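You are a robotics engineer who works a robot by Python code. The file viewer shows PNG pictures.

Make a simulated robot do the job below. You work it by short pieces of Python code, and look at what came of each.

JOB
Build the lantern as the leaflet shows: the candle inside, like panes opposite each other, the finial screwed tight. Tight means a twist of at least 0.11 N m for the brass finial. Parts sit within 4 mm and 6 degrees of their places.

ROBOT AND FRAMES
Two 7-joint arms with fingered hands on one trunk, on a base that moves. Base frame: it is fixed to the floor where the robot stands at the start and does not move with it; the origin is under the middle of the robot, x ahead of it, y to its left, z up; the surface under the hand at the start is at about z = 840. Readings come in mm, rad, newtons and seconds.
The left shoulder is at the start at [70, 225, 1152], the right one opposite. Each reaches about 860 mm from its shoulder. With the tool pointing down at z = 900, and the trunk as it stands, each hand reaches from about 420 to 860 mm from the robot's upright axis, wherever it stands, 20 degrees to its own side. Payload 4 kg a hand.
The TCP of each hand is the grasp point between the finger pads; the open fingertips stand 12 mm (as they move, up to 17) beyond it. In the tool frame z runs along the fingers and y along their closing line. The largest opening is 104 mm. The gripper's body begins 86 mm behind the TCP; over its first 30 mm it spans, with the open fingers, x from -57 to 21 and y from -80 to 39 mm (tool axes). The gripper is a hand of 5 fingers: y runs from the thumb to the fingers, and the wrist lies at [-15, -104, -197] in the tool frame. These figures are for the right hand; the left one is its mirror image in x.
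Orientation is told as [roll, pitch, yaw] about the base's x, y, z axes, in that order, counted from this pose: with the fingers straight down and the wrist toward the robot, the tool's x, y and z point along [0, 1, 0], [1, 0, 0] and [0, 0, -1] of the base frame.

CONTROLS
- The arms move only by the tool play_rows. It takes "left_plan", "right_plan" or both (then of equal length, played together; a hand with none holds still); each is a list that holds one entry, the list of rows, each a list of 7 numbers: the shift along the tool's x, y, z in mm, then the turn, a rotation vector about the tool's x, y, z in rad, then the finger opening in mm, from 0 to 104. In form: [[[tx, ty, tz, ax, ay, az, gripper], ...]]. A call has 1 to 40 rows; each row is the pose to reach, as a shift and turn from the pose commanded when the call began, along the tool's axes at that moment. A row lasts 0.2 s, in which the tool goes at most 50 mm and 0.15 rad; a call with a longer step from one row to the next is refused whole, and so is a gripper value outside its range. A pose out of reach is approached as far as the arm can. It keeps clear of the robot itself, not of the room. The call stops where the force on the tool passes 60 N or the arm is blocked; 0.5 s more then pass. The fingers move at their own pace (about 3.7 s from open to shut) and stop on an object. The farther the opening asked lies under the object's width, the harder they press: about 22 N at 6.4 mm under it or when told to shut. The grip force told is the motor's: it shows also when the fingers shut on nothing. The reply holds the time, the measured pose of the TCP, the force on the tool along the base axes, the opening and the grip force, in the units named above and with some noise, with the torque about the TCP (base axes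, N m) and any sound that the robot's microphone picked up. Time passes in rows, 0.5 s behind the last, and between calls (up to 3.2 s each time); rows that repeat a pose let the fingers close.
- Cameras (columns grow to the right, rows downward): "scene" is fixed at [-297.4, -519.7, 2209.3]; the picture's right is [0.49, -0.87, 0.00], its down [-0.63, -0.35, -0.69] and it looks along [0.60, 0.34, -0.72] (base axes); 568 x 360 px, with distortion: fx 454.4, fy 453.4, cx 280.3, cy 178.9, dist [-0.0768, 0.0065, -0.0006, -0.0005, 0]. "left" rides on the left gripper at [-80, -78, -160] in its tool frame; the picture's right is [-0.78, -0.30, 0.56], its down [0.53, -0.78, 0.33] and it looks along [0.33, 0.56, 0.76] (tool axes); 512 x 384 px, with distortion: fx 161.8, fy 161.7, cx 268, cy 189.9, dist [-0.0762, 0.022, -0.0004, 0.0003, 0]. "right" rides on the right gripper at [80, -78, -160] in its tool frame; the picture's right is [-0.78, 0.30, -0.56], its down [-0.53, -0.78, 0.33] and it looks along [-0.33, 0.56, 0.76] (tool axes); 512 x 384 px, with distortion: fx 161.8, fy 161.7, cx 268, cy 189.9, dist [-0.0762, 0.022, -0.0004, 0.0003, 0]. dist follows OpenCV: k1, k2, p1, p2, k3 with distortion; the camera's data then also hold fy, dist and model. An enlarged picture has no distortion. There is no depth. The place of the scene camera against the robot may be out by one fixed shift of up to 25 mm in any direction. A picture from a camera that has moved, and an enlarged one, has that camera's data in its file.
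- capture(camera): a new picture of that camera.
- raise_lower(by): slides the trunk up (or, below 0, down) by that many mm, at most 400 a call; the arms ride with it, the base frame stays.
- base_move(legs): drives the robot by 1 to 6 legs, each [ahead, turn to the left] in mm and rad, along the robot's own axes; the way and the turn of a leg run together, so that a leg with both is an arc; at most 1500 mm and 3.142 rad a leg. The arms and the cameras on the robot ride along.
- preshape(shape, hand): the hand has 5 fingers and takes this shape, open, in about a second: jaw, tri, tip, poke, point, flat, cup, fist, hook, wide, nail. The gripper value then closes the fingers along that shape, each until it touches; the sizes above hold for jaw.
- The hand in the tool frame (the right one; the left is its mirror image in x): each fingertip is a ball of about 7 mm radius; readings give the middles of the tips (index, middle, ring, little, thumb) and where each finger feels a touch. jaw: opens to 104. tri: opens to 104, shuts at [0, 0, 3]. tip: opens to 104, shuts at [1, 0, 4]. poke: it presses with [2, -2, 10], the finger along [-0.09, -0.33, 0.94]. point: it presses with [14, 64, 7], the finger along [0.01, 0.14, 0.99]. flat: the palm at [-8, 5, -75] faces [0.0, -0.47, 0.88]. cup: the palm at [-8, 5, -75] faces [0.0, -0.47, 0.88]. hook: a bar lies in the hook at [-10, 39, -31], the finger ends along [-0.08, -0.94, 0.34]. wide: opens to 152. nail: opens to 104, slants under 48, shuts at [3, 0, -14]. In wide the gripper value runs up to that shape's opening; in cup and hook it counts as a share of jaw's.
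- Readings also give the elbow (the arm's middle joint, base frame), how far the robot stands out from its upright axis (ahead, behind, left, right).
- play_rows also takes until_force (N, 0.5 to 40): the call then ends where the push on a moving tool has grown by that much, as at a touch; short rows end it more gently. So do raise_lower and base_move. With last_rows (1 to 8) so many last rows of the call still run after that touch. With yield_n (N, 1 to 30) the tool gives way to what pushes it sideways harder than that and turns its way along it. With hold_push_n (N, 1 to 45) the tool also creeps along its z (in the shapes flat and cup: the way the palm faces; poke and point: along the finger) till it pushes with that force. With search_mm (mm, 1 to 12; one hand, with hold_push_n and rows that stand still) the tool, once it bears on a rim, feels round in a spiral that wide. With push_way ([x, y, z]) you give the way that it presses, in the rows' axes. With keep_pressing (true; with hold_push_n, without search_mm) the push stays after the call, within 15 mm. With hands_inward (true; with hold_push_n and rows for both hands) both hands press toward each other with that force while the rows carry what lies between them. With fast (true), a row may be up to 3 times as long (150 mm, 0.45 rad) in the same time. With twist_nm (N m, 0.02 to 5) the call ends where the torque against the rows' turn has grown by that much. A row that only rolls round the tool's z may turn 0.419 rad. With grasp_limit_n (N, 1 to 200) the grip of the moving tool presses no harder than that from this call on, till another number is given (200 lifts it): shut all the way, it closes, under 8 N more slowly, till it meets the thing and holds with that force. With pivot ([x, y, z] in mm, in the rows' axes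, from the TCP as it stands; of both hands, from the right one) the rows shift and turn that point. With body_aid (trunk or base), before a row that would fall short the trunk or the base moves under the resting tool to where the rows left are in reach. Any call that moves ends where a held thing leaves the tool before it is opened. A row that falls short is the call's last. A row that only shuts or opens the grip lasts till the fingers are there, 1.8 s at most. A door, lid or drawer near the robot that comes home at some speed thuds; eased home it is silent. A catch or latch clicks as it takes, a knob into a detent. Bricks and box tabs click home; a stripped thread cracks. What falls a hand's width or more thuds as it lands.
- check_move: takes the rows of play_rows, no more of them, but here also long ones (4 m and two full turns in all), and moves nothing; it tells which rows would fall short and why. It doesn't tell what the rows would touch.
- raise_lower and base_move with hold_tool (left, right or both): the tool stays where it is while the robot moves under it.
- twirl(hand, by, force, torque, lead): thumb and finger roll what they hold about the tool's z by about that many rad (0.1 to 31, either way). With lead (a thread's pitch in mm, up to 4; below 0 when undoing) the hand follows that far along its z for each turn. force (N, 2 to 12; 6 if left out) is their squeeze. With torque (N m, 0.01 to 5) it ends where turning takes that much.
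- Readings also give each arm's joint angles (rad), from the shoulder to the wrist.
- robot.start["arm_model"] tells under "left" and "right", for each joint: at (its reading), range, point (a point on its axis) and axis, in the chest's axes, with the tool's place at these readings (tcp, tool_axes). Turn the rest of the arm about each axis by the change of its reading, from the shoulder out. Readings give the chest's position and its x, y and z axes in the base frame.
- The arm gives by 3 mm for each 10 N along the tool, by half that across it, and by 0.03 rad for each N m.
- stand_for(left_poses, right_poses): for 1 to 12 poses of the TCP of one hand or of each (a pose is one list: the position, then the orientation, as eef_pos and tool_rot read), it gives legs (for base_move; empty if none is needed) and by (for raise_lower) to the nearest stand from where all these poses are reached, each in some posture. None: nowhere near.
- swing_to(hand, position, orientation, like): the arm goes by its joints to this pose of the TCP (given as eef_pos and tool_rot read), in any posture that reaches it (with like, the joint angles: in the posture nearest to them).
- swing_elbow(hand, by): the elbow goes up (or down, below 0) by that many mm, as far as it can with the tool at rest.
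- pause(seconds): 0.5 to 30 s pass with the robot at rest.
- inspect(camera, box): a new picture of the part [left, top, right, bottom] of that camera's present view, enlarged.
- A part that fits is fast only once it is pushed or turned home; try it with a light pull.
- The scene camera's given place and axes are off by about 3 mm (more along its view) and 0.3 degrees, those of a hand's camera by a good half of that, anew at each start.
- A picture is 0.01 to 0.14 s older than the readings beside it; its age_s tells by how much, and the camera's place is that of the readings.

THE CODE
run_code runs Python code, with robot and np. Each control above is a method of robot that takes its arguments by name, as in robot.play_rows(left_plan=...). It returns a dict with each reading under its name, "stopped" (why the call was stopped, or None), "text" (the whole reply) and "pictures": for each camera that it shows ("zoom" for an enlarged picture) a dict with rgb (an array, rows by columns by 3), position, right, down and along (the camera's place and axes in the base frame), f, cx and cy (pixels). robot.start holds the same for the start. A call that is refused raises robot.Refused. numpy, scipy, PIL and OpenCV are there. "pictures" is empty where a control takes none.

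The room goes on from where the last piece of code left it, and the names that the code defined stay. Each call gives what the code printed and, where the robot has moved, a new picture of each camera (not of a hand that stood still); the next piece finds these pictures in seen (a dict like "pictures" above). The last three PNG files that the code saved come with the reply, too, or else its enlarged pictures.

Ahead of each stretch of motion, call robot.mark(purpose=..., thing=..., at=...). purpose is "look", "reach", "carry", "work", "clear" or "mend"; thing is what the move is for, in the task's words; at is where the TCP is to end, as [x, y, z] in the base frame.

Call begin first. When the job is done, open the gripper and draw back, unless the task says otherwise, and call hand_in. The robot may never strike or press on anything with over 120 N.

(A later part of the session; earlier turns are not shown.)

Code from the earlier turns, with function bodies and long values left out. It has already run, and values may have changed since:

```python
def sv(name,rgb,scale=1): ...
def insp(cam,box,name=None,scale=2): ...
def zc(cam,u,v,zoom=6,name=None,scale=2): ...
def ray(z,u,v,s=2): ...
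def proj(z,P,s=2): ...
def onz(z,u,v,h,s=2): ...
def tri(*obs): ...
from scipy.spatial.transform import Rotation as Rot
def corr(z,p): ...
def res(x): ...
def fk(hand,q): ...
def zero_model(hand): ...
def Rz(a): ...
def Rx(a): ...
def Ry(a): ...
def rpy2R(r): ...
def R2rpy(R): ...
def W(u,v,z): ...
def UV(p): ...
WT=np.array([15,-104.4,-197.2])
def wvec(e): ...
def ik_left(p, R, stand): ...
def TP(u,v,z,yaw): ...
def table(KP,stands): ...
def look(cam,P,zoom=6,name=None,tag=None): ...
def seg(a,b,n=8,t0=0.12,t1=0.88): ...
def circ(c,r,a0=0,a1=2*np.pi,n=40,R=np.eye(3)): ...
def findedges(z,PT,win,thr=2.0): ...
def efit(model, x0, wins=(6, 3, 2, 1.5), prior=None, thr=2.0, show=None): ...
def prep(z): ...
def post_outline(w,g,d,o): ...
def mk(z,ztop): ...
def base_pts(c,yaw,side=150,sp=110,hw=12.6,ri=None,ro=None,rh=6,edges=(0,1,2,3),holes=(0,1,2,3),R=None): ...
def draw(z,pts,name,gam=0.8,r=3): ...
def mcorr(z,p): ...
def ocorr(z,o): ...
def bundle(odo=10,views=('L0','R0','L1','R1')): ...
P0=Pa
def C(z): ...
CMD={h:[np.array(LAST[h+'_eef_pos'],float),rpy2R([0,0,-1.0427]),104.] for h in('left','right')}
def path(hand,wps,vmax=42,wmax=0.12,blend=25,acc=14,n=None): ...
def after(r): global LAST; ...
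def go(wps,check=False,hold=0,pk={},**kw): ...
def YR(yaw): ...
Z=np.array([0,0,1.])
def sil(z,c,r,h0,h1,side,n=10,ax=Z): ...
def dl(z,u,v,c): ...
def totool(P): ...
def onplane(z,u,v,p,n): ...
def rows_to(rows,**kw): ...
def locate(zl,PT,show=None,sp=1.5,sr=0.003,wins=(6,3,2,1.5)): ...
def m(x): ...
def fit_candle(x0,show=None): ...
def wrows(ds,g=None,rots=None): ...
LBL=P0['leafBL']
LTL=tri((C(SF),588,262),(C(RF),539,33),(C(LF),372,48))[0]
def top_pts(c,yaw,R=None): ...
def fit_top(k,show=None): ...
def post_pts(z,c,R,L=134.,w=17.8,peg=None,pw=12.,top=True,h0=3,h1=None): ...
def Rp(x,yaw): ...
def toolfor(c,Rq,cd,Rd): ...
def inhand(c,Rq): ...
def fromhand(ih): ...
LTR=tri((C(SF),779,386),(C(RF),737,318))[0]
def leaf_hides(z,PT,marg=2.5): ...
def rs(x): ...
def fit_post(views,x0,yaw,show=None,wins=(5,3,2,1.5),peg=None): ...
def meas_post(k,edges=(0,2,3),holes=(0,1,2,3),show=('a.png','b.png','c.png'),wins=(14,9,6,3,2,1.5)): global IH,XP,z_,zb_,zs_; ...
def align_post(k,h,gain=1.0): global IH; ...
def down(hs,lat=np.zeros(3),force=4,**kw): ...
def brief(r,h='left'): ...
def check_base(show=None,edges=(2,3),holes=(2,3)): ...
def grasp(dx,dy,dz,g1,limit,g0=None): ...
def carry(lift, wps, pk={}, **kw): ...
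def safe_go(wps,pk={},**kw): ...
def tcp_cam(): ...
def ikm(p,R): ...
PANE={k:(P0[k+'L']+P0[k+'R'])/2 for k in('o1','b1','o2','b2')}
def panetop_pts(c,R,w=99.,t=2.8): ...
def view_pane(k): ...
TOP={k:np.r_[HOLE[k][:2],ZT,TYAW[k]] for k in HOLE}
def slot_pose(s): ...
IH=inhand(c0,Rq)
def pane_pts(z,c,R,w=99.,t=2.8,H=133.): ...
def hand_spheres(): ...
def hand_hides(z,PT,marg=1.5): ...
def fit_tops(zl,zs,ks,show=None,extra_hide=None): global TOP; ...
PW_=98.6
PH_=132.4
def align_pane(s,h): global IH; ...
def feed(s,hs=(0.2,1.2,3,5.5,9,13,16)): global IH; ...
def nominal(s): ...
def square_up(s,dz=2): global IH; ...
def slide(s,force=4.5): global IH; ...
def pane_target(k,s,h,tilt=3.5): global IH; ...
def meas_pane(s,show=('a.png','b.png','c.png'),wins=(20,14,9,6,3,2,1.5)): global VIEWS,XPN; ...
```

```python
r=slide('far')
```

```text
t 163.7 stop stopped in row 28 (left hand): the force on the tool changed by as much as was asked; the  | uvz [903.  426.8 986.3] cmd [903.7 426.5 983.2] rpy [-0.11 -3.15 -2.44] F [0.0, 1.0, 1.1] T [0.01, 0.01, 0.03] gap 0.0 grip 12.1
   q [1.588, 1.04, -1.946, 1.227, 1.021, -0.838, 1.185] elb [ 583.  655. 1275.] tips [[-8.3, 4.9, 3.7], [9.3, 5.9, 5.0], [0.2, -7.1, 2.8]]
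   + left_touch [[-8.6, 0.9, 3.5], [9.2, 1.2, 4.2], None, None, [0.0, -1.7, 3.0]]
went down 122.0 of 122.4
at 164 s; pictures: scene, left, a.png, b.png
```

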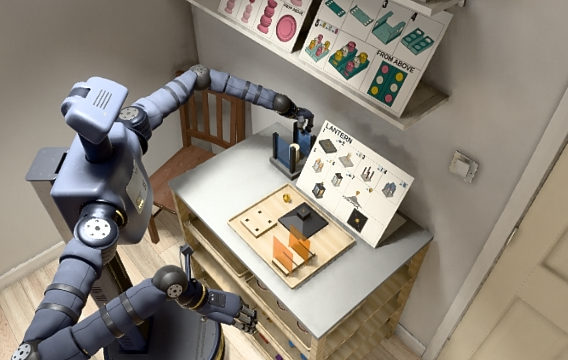

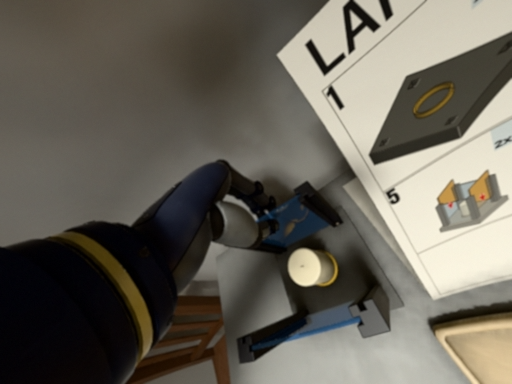

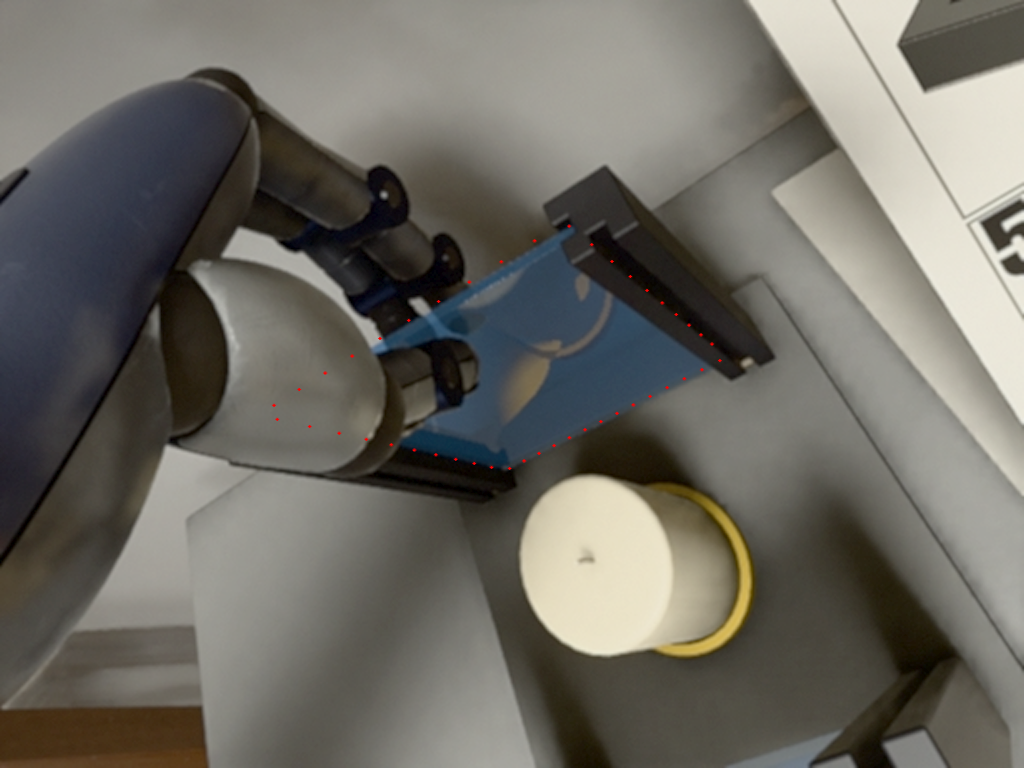

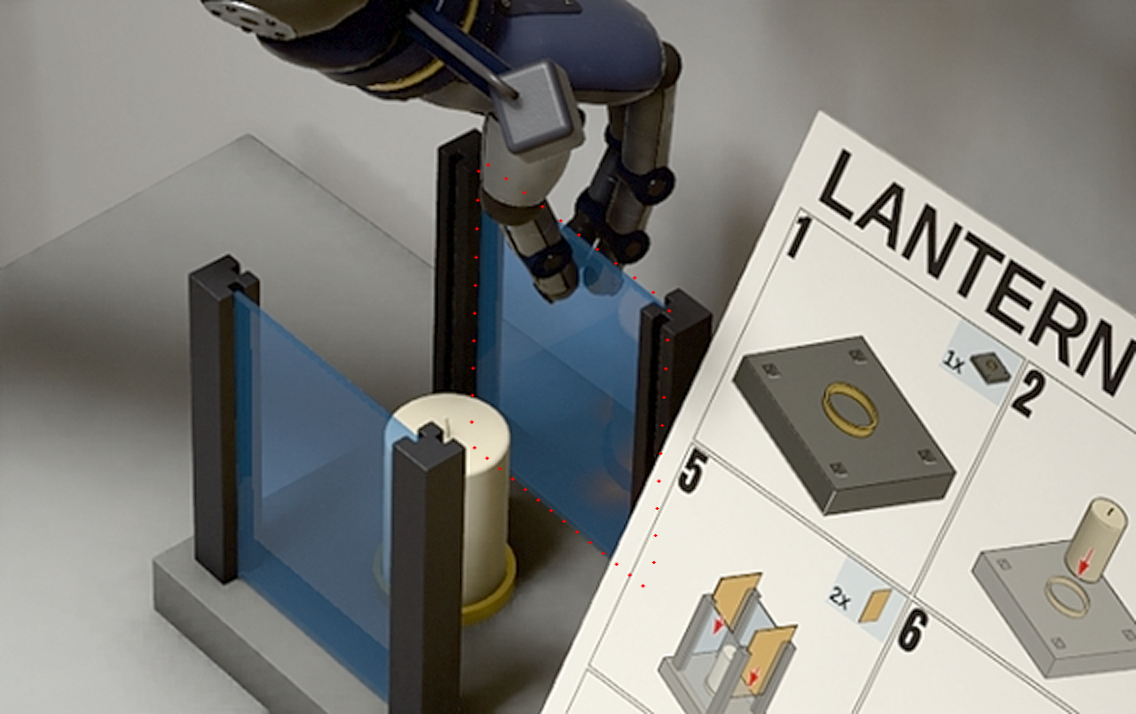

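```python
def all_spheres(g=16):
    b=g/2+7; S=[]
    for x in(-9,9):
        pts=np.array([(x,b,4,8),(x,b+12,-3,9),(x*1.2,b*.8+22,-30,10),(x*1.3,32,-78,11)],float)
        for i in range(3):
            for t in np.linspace(0,1,6): S.append(pts[i]*(1-t)+pts[i+1]*t)
    for a,c in(((26,26,-40,10),(29,29,-84,11)),((40,22,-48,10),(47,24,-92,11))):
        for t in np.linspace(0,1,6): S.append(np.array(a)*(1-t)+np.array(c)*t)
    for x in(-6,15,40):
        for t in np.linspace(0,1,6): S.append(np.array((x,23,-88,18))*(1-t)+np.array((x,-50,-130,19))*t)
    return np.array(S)
def leaf_dist(P):
    ev=(LTR-LTL)/np.linalg.norm(LTR-LTL); eu=(LTL-LBL); Lu=np.linalg.norm(eu); eu=eu/Lu; D=P-LBL
    Q=LBL+np.clip(D@ev,0,420)[:,None]*ev+np.clip(D@eu,0,Lu)[:,None]*eu; return np.linalg.norm(P-Q,axis=1)
S_=all_spheres()
for s in('right','left'):
  cs,Rs=nominal(s)
  for tl in(0,6,10,15,20):
    R=YR(-92.5)@Rx(np.radians(-4))@Ry(np.radians(tl))
    print(s,tl,UV(R@WT).round(0),round(min((leaf_dist(cs+Z*h+S_[:,:3]@R.T)-S_[:,3]).min() for h in range(-14,135,5)),1),[(ikm(cs+Z*h,R) or [None])[0] for h in(-12,135)],'wrist top',round((cs+Z*132+R@WT)[2]+39))
```

```text
right 0 [ 20. 117. 189.] 5.3 [np.float64(0.41), np.float64(0.48)] wrist top 1358
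right 6 [ -1. 118. 190.] 6.8 [np.float64(0.6), np.float64(0.66)] wrist top 1359
right 10 [-14. 119. 189.] 7.5 [np.float64(0.71), np.float64(0.76)] wrist top 1358
right 15 [-31. 119. 187.] 8.3 [np.float64(0.82), np.float64(0.87)] wrist top 1355
right 20 [-48. 120. 183.] 8.8 [np.float64(0.92), np.float64(0.97)] wrist top 1351
left 0 [ 20. 117. 189.] 113.5 [np.float64(0.39), np.float64(0.46)] wrist top 1358
left 6 [ -1. 118. 190.] 113.9 [np.float64(0.58), np.float64(0.64)] wrist top 1359
left 10 [-14. 119. 189.] 114.1 [np.float64(0.69), np.float64(0.74)] wrist top 1358
left 15 [-31. 119. 187.] 114.5 [np.float64(0.8), np.float64(0.81)] wrist top 1355
left 20 [-48. 120. 183.] 114.8 [np.float64(0.9), np.float64(0.89)] wrist top 1351
at 164 s; pictures: none, as the robot has not moved
```

```python
p,R,_=CMD['left']
robot.mark(purpose="clear",thing="blue pane",at=(p+Z*60).tolist())
r=rows_to([[0,0,0,0,0,0,16]])
robot.mark(purpose="reach",thing="orange pane",at=(PANE['o2']-Z*10).tolist())
RL=YR(-0.8)@Ry(np.radians(10))
r=safe_go([(p+Z*62,None,16),(W(760,400,1050),None,16),(PANE['o2']+W(8,10,50),RL,15),(PANE['o2']+W(0.3,-0.6,18),)],pk=dict(blend=30,acc=11))
z,zs=view_pane('o2'); check_base(['c.png'],holes=())
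```

```text
t 165.2 stop - | uvz [903.8 426.9 985.5] cmd [903.7 426.5 986.3] rpy [-0.11 -3.15 -2.55] F [0.2, 0.6, -0.5] T [0.0, 0.03, 0.02] gap 14.8 grip 0.0
   q [1.588, 1.04, -1.946, 1.227, 1.021, -0.836, 1.185] elb [ 583.  655. 1275.] tips [[-9.3, 13.9, 3.8], [8.6, 14.6, 3.9], [-0.5, -16.4, 2.6]]
   + left_mean force [0.22, 0.01, 0.28]
t 169.5 stop - | uvz [542.1  63.9 992.3] cmd [541.1  64.3 993.4] rpy [10.03  0.06 -0.78] F [0.1, -0.3, -0.4] T [-0.01, 0.04, 0.02] gap 14.8 grip 0.1
   q [1.545, 0.005, -1.84, 1.187, 1.079, -1.665, 1.85] elb [ 508.  340. 1268.] tips [[-9.3, 13.9, 3.8], [8.6, 14.6, 3.9], [-0.5, -16.4, 2.6]]
pane - tcp (uvz) [ -1.8  -1.7 -12.9]
base shift [-0.4  0.1  0. ] 0.07 (0.05550843747127204, 47)
at 169 s; pictures: scene, left, a.png, b.png, c.png
```

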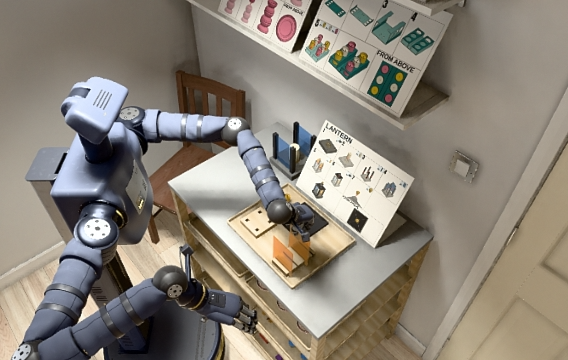

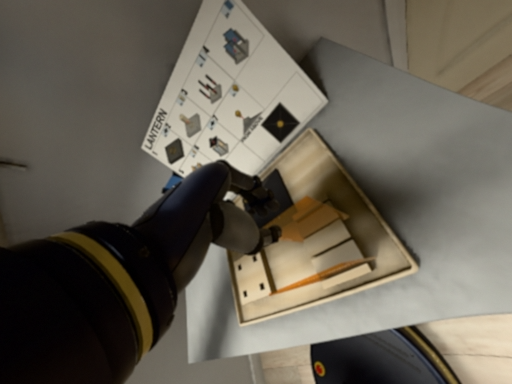

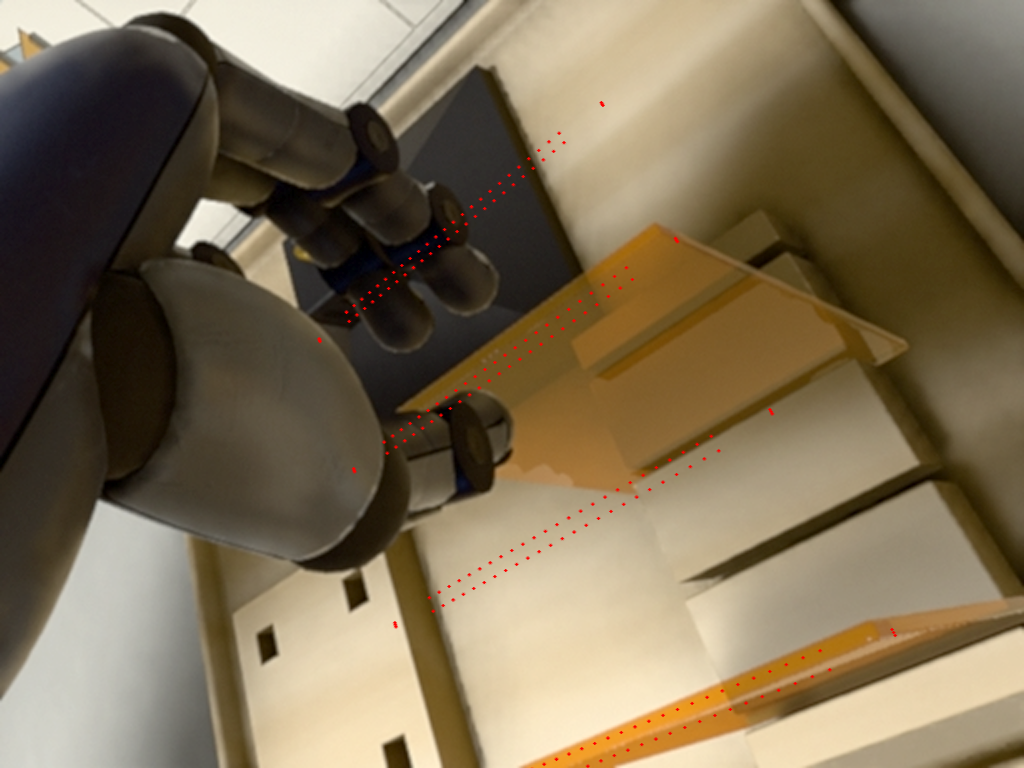

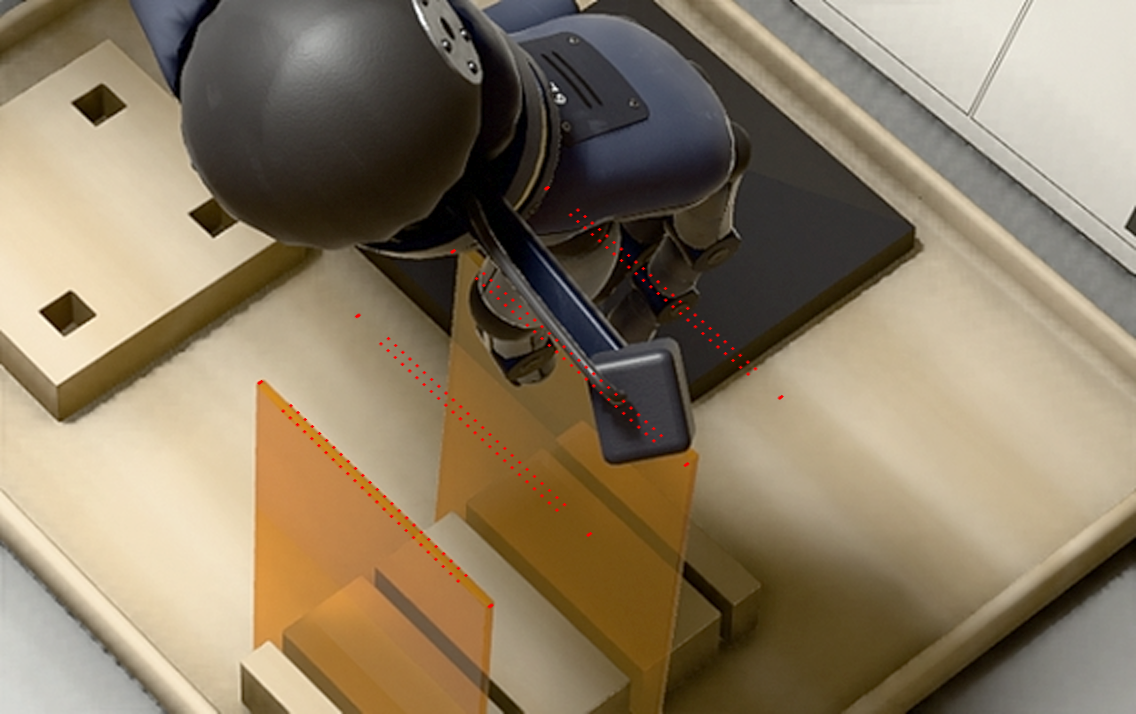

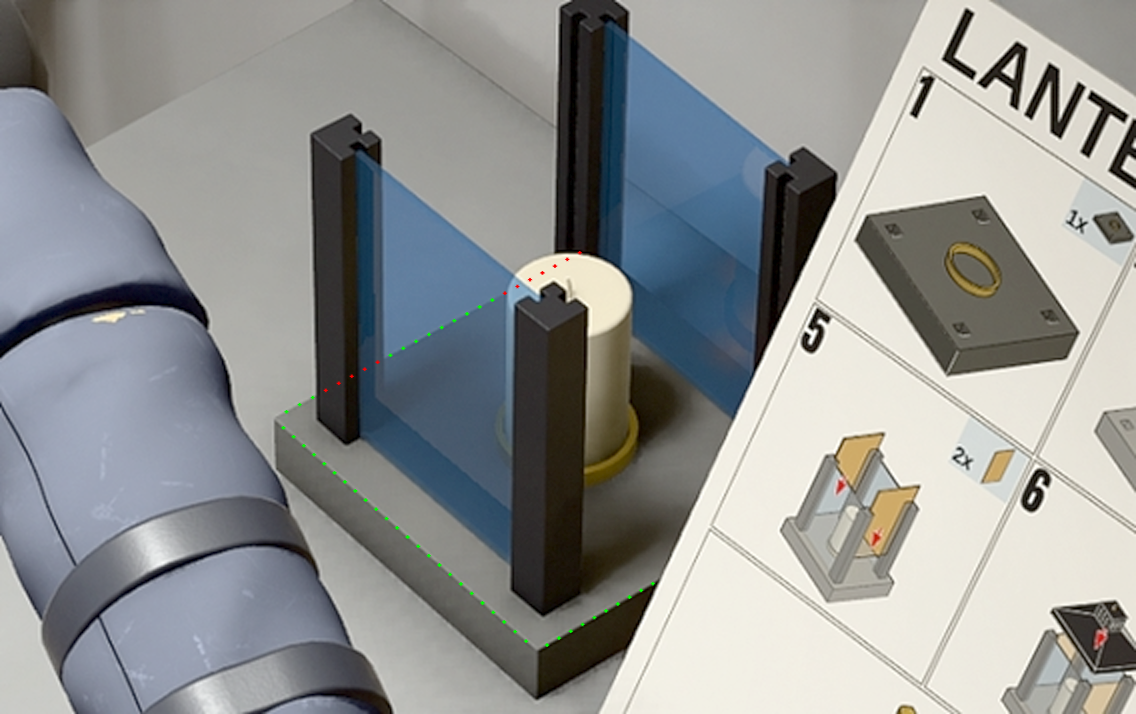

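```python
d1=UV(onz(C(zs),695,454,975.4)-P0['o2R']); d2=UV(onz(C(z),660,227,975.4)-onz(C(z),676,239,975.4)); d3=UV(onz(C(z),877,629,975.4)-onz(C(z),893,632,975.4)); print(d1,d2-d3)
p,R,g=CMD['left']
rows=wrows([W(2.5,0,-2),W(2.5,0,-8),W(2.5,0,-16),W(1.5,0,-23),W(0.5,0,-27.5),W(0.5,0,-27.5)])+wrows([W(0.5,0,-27.5)],g=0)
r=rows_to(rows,grasp_limit_n=12)
z=prep(look('left',PANE['o2']-Z*40,3)); draw(C(z),None,'a.png',0.7)
```

```text
[4.292 0.516 0.045] [ 2.946 -0.338  0.   ]
t 172.2 stop - | uvz [542.   65.  966.1] cmd [541.6  64.3 965.9] rpy [10.03  0.06 -0.78] F [0.0, 0.0, -0.3] T [0.0, -0.02, 0.03] gap 0.0 grip 12.2
   q [1.496, -0.003, -1.857, 1.157, 1.045, -1.634, 1.861] elb [ 503.  338. 1252.] tips [[-9.1, 6.3, 3.8], [8.2, 5.6, 3.7], [-0.4, -6.5, 2.8]]
   + left_mean force [-0.23, 0.1, 0.27]
   + left_touch [[-8.9, 0.7, 4.4], [7.8, 1.1, 2.9], None, None, [0.2, -2.4, 2.7]]
at 172 s; pictures: scene, left, a.png
```

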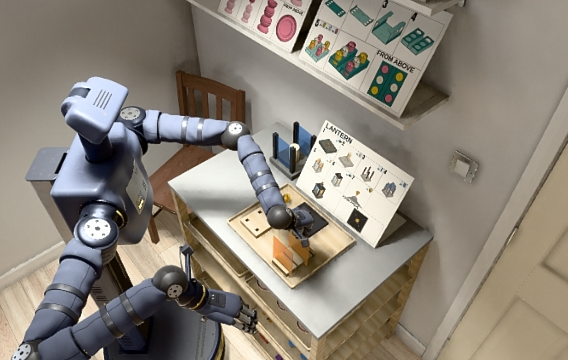

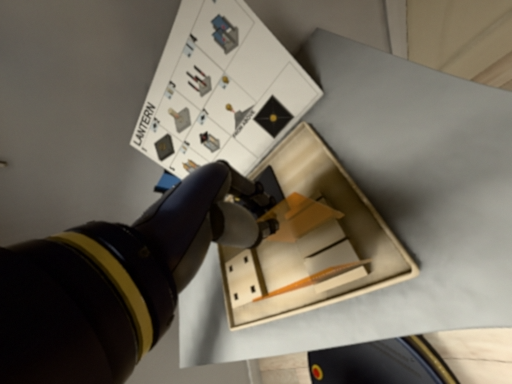

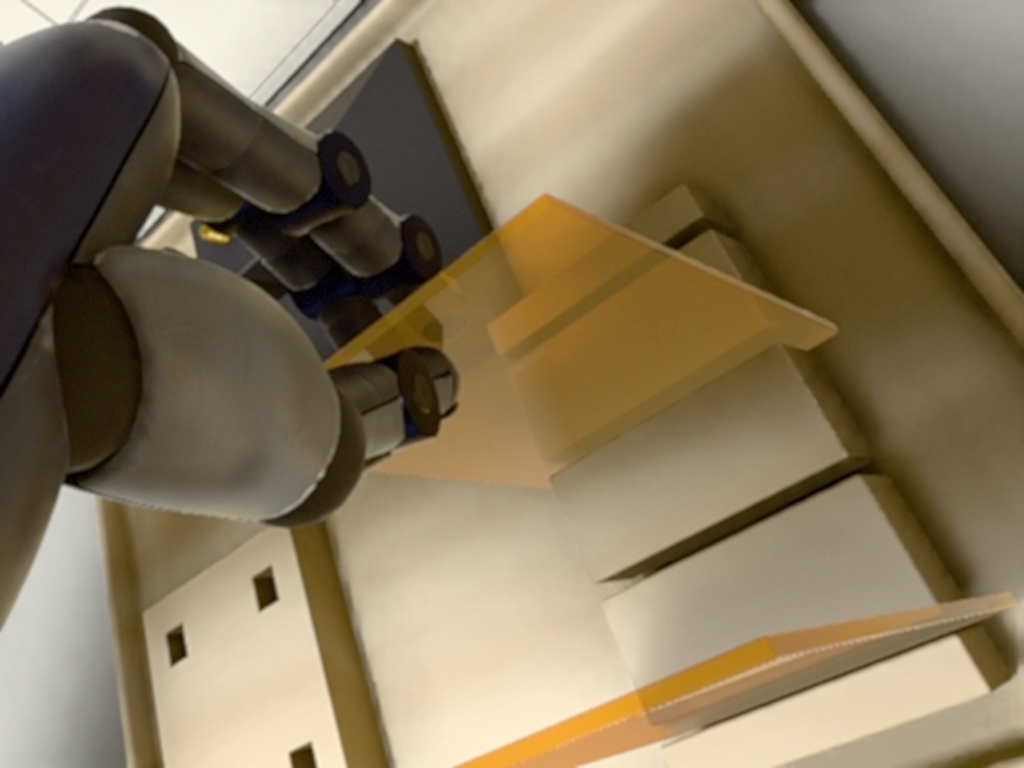

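```python
pt,Rt=pane_target('o2','right',10); print(UV(pt),'wrist',UV(pt+Rt@WT))
robot.mark(purpose="carry",thing="orange pane",at=(pt-Z*142).tolist())
p=CMD['left'][0]
r=carry((3,9,17),[(p+Z*120,),(W(695,384,1141),Rt),(W(800,379,1139),),(pt,)],pk=dict(blend=30,vmax=34,acc=7))
IH=(IH[0]+IH[1]@[0,0,-2],IH[1])
meas_pane('right')
```

```text
[ 847.601  376.386 1128.744] wrist [ 833.511  493.385 1318.809]
t 178.2 stop - | uvz [ 849.2  375.6 1128.3] cmd [ 847.6  376.4 1128.7] rpy [  9.97  -3.27 -92.62] F [-0.5, -0.3, -0.3] T [0.01, 0.0, 0.0] gap 0.0 grip 11.9
   q [1.709, 1.077, -1.672, 1.049, 2.138, -1.103, -1.117] elb [ 577.  669. 1302.] tips [[-8.7, 4.3, 3.9], [7.7, 5.2, 4.4], [-0.4, -6.5, 2.8]]
   + left_touch [[-8.9, 0.9, 4.0], [8.8, 1.5, 2.8], None, None, [0.0, -1.8, 3.6]]
cam [ 1.5  1.7 -1.4 -1.1  0.7  0.4] ztop 998.23 {'NR': ([-0.07, -0.03], 0.9), 'FR': ([-0.27, -0.27], 0.3), 'FL': ([0.14, 0.14], -0.4), 'NL': ([-0.13, 0.67], -1.2)} (0.17555974535575058, 676)
ends (across, along, up) [-5.53 -0.1   7.34] [-3.48 -0.12  6.33] rot [-0.57  1.91 -1.19] span 100.81 (0.21956138275495654, 241) [0.064 0.034 0.054]
at 178 s; pictures: scene, left, a.png, b.png, c.png
```

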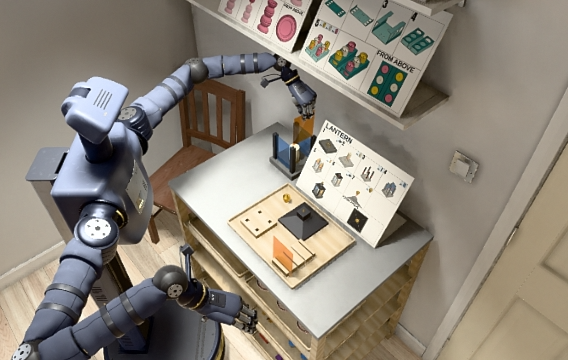

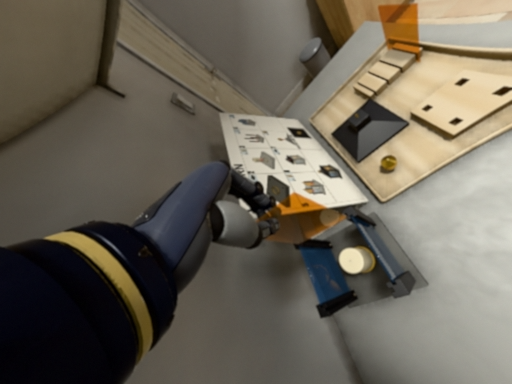

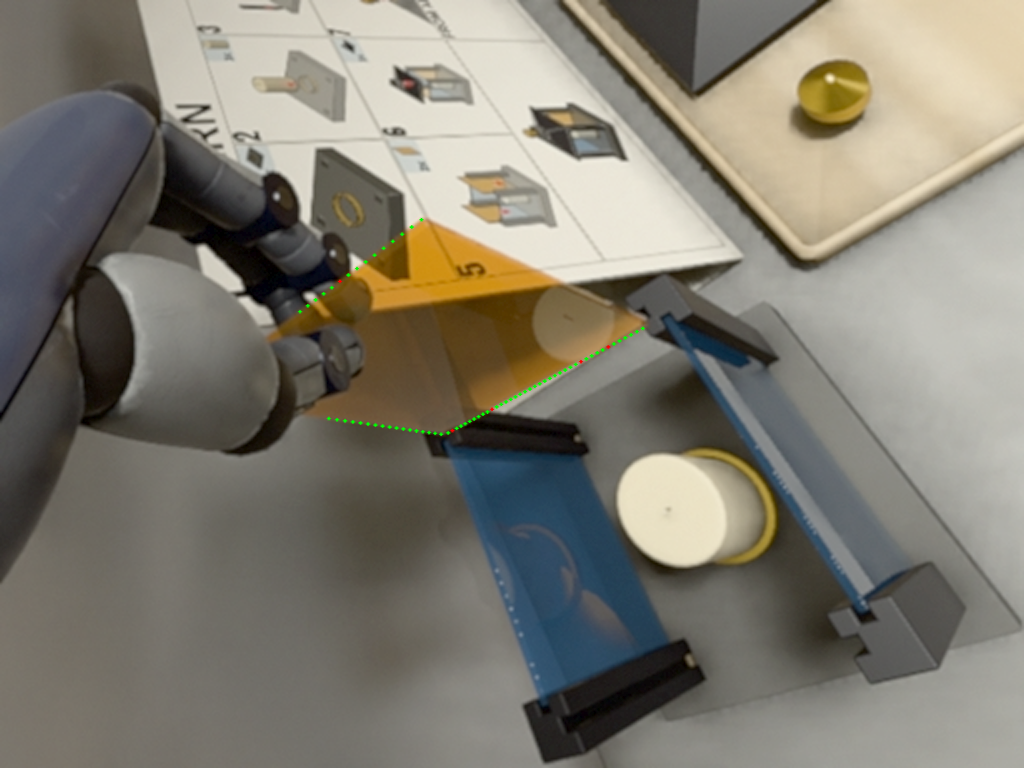

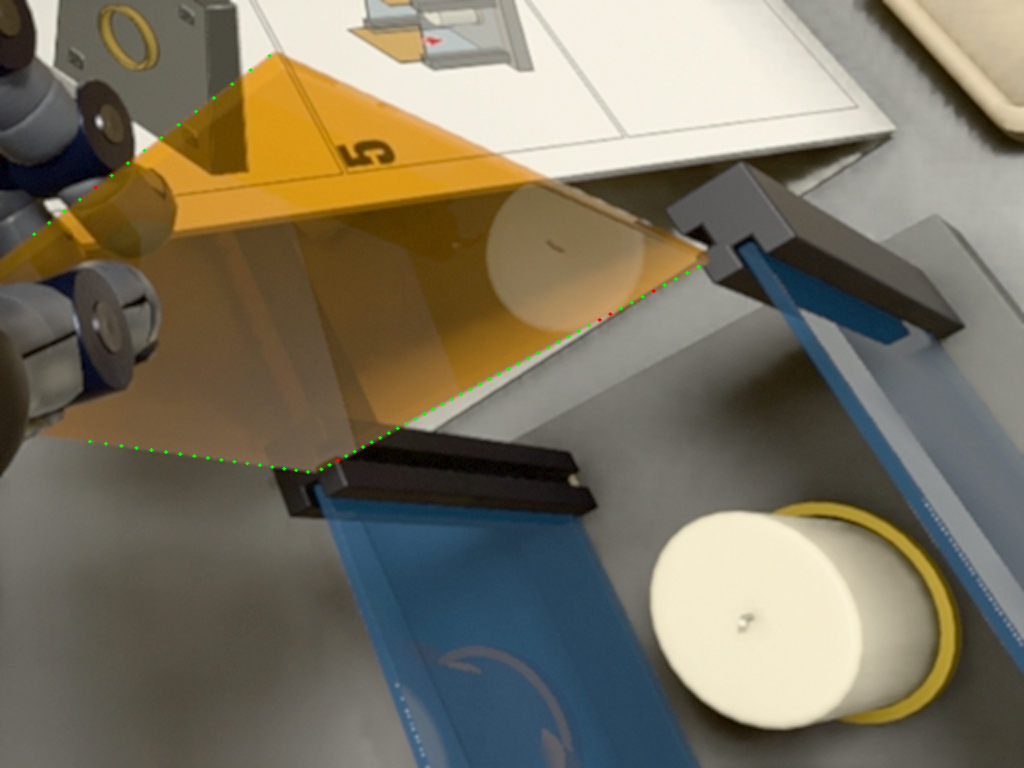

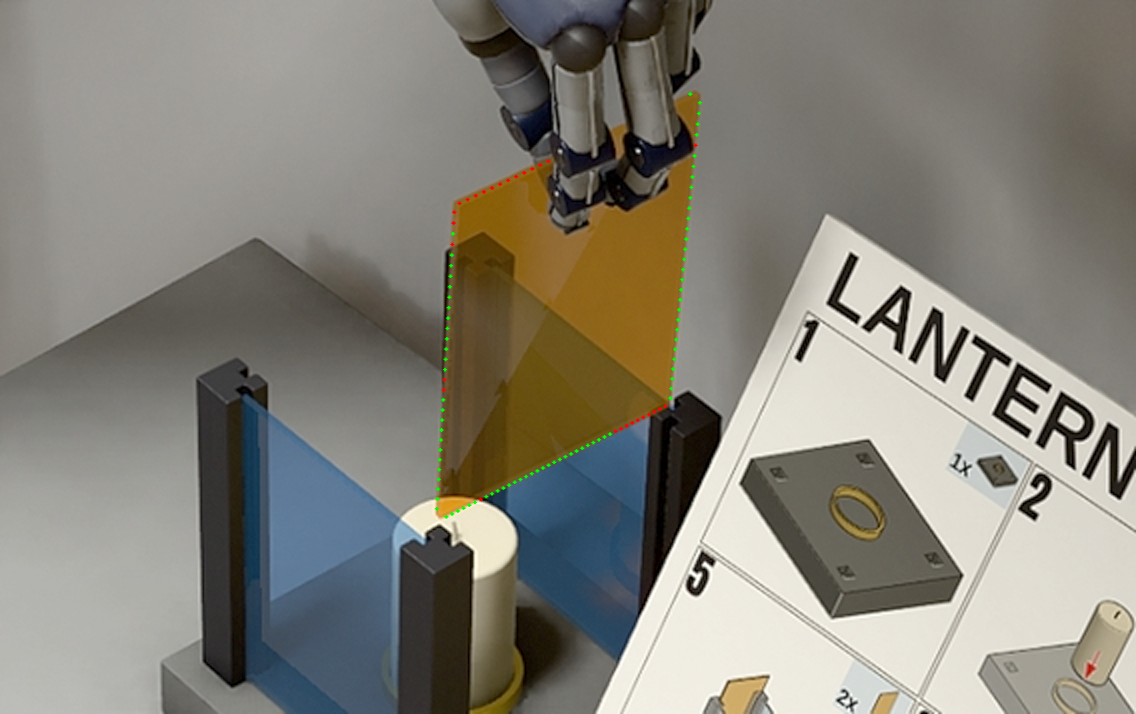

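```python
def refine_pane(s,free=False,show=(None,'b.png','c.png'),near_edge=True):
    global XPN
    c,Rq=XPN; M=[~hand_hides(v,pane_pts(v,c,Rq),3)&~leaf_hides(v,pane_pts(v,c,Rq),5) for v in VIEWS]
    if not near_edge:
        for m in M[:2]: m[40:70]=False
    RR=lambda x:Rot.from_rotvec(x[3:6]).as_matrix()@Rq
    x,sd,q=efit(lambda x:[(v,pane_pts(v,x[:3],RR(x),x[6],2.8,x[7])[m]) for v,m in zip(VIEWS,M)],np.r_[c,0,0,0,PW_,PH_],wins=(4,3,3,2,1.5),show=show,thr=3,prior=lambda x:np.r_[x[6]-PW_,x[7]-PH_]/(3 if free else 0.05))
    XPN=(x[:3],RR(x)); cs,Rs,span=slot_pose(s)
    ends=[Rs.T@(XPN[0]+XPN[1]@[0,sy*49.5,0]-cs)-[0,sy*49.5,0] for sy in(-1,1)]
    print('ends',ends[0].round(2),ends[1].round(2),'rot',np.degrees(Rot.from_matrix(Rs.T@XPN[1]).as_rotvec()).round(2),x[6:].round(2),q)
refine_pane('right'); refine_pane('right',True)
```

```text
ends [-5.49 -0.45  7.65] [-3.44 -0.49  5.83] rot [-1.04  1.75 -1.2 ] [ 98.64 132.53] (0.24530601423653542, 311)
ends [-5.59 -0.33  7.29] [-3.3  -0.37  5.71] rot [-0.9   1.61 -1.34] [ 98.82 133.48] (0.16612041045538564, 309)
at 178 s; pictures: b.png, c.png
```

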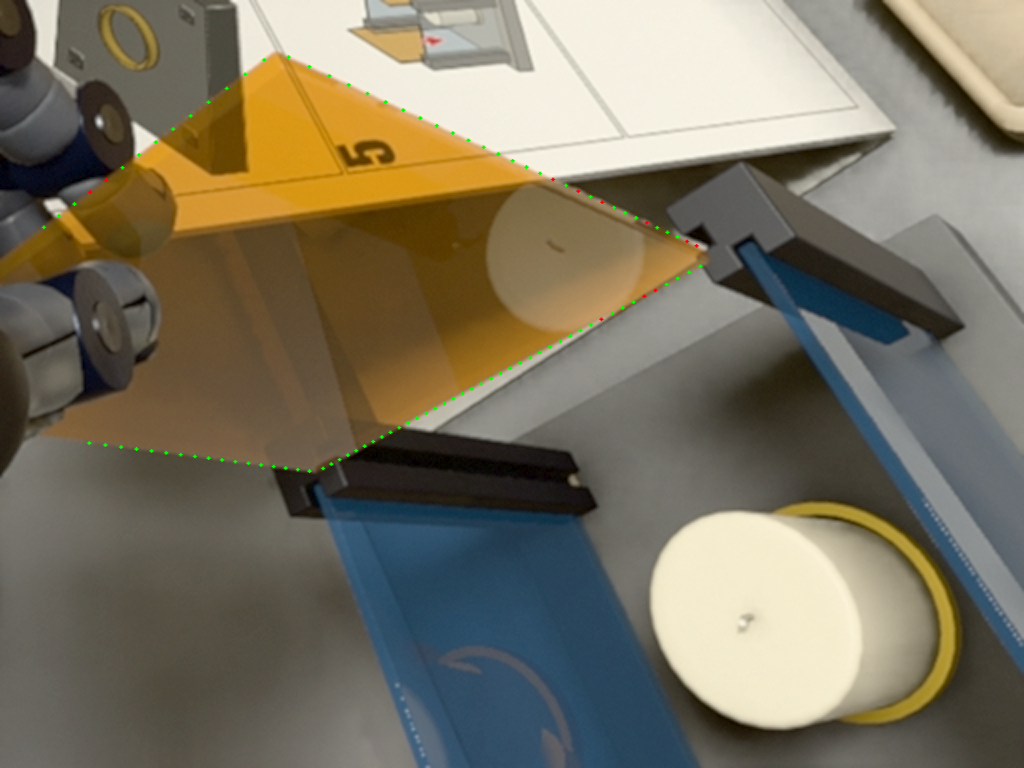

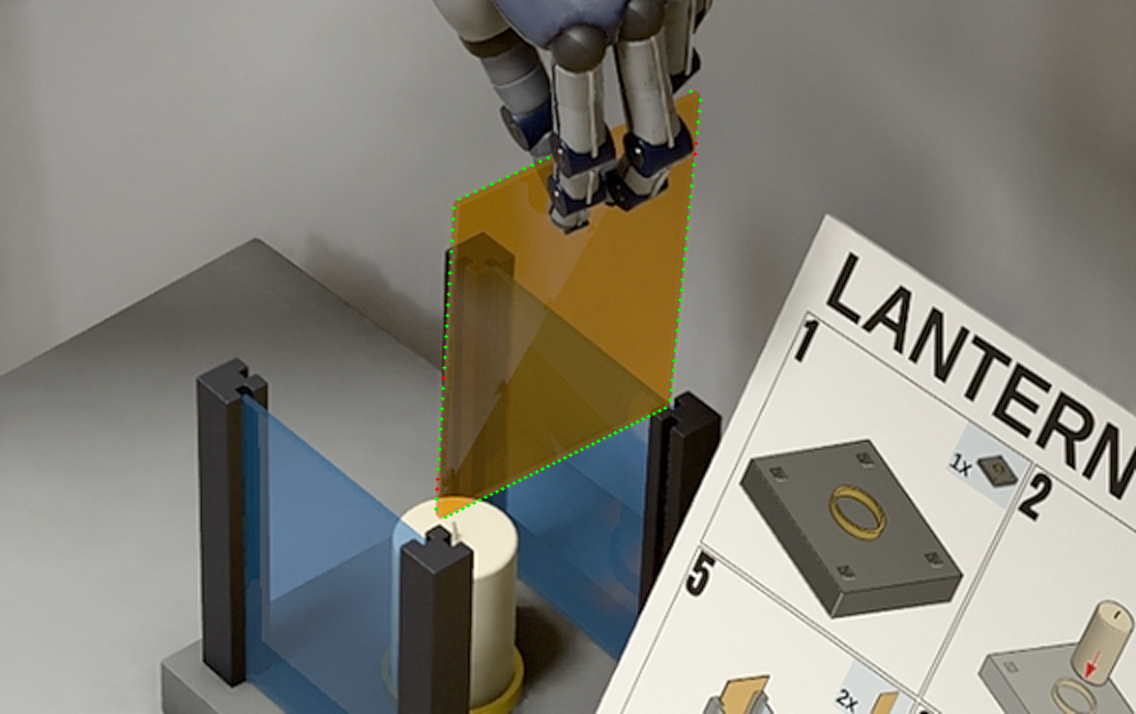

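```python
PW_=98.8; PH_=133.3
r=align_pane('right',2.5); meas_pane('right',show=None,wins=(14,10,6,3,2,1.5)); refine_pane('right',True)
```

```text
t 179.1 stop - | uvz [ 845.9  375.6 1124.8] cmd [ 846.   375.5 1124.8] rpy [ 10.83  -5.1  -91.53] F [-0.4, -0.4, -0.9] T [0.03, -0.01, -0.04] gap 0.0 grip 12.2
   q [1.693, 1.114, -1.665, 1.108, 2.135, -1.042, -1.096] elb [ 576.  679. 1299.] tips [[-8.7, 4.3, 3.9], [7.7, 5.2, 4.4], [-0.4, -6.5, 2.8]]
   + left_touch [[-9.1, 0.9, 4.3], [9.1, 1.3, 3.7], None, None, [-0.1, -2.2, 3.1]]
cam [ 0.8  2.5 -1.9 -1.  -0.6 -1.8] ztop 998.19 {'NR': ([0.07, -0.0], 1.3), 'FR': ([-0.09, -0.17], 0.3), 'FL': ([0.28, 0.12], -0.0), 'NL': ([-0.08, 0.76], -1.0)} (0.17451550002206045, 655)
ends (across, along, up) [-0.99 -0.95  3.67] [-0.49 -0.95  3.61] rot [-0.03  0.27 -0.29] span 100.85 (0.1490431248391546, 245) [0.056 0.031 0.04 ]
ends [-1.08 -1.24  3.92] [-0.42 -1.25  3.6 ] rot [-0.18  0.12 -0.38] [ 99.13 132.35] (0.16537020159620155, 314)
at 179 s; pictures: scene, left, b.png, c.png
```

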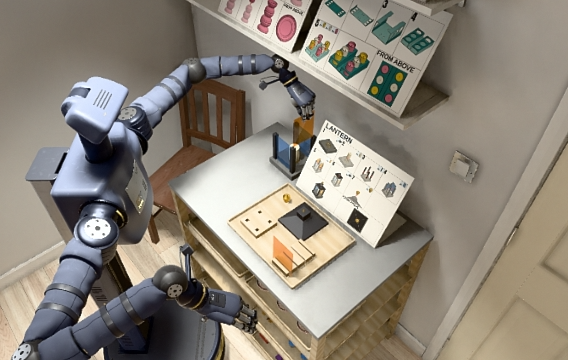

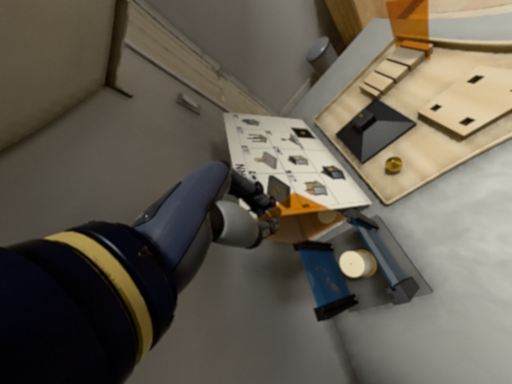

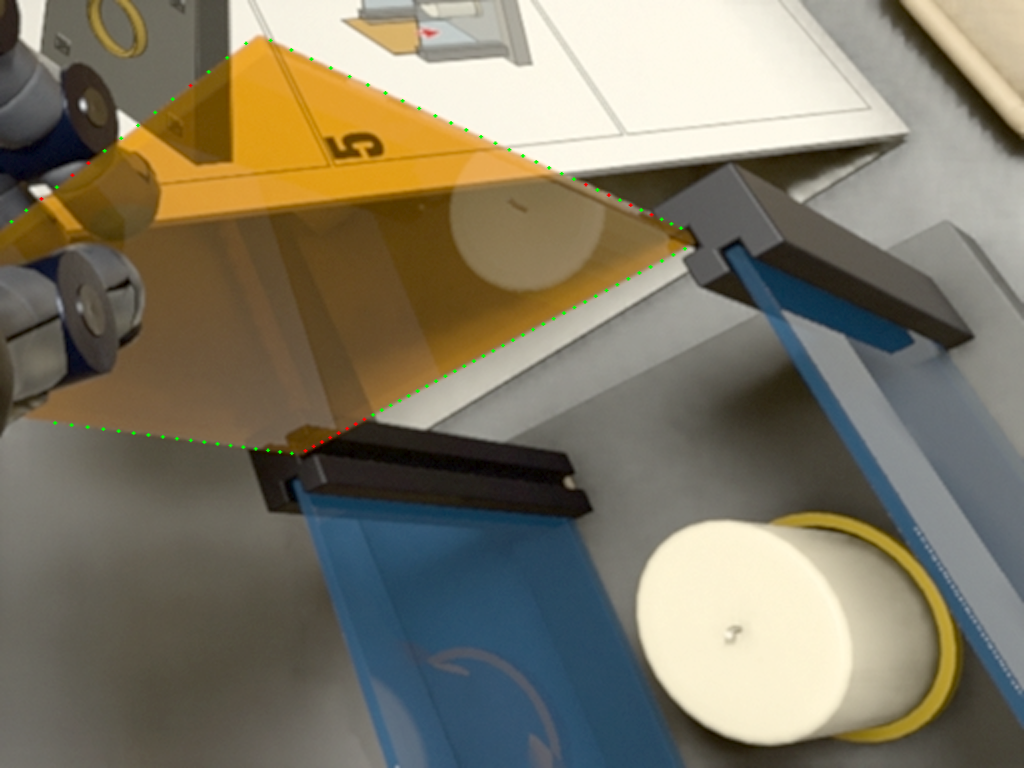

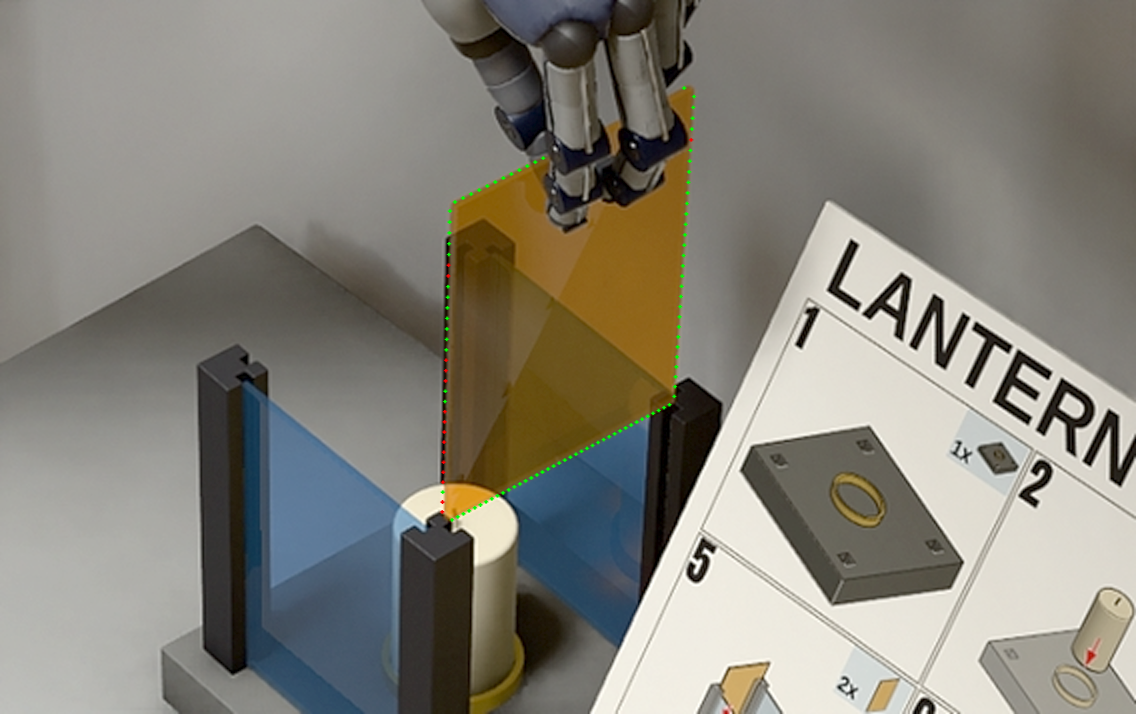

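```python
PH_=132.8
def ends_of(s):
    cs,Rs,span=slot_pose(s); return np.array([Rs.T@(XPN[0]+XPN[1]@[0,sy*49.5,0]-cs)-[0,sy*49.5,0] for sy in(-1,1)])
def nudge(s,h):
    global IH
    IH=inhand(*XPN); cs,Rs,_=slot_pose(s); d=cs+Z*h-XPN[0]; d[:2]*=0.9
    return rows_to(wrows([d/2,d]))
r=nudge('right',1.8); meas_pane('right',show=(None,'b.png','c.png'),wins=(10,6,3,2,1.5)); E=ends_of('right')
if np.abs(E[:,0]).max()<0.7 and np.abs(E[:,1]).max()<0.6:
    r=feed('right',(0.8,2,3.5,5.5,9,13,16)); meas_pane('right',show=(None,'b.png','c.png'),wins=(10,6,3,2,1.5))
```

```text
t 179.9 stop - | uvz [ 848.5  375.  1120.9] cmd [ 847.1  374.8 1122.9] rpy [ 10.83  -5.1  -91.53] F [1.2, 0.4, -1.0] T [0.03, 0.01, 0.0] gap 0.0 grip 12.1
   q [1.686, 1.108, -1.663, 1.098, 2.138, -1.042, -1.103] elb [ 575.  680. 1298.] tips [[-8.7, 4.3, 3.9], [7.7, 5.2, 4.4], [-0.4, -6.5, 2.8]]
   + left_touch [[-8.6, 1.4, 4.3], [8.6, 1.0, 2.9], None, None, [0.7, -2.2, 3.1]]
cam [ 1.5  1.8 -1.1 -2.  -0.2  0.7] ztop 998.13 {'NR': ([-0.16, -0.1], 0.8), 'FR': ([-0.15, -0.3], 0.3), 'FL': ([0.21, 0.03], -0.1), 'NL': ([-0.19, 0.63], -1.1)} (0.17789088729848526, 651)
ends (across, along, up) [-0.86  0.83  1.17] [-0.41  0.82  1.32] rot [ 0.09  0.2  -0.26] span 101.02 (0.11151620208947381, 254) [0.053 0.027 0.033]
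at 180 s; pictures: scene, b.png, c.png
```

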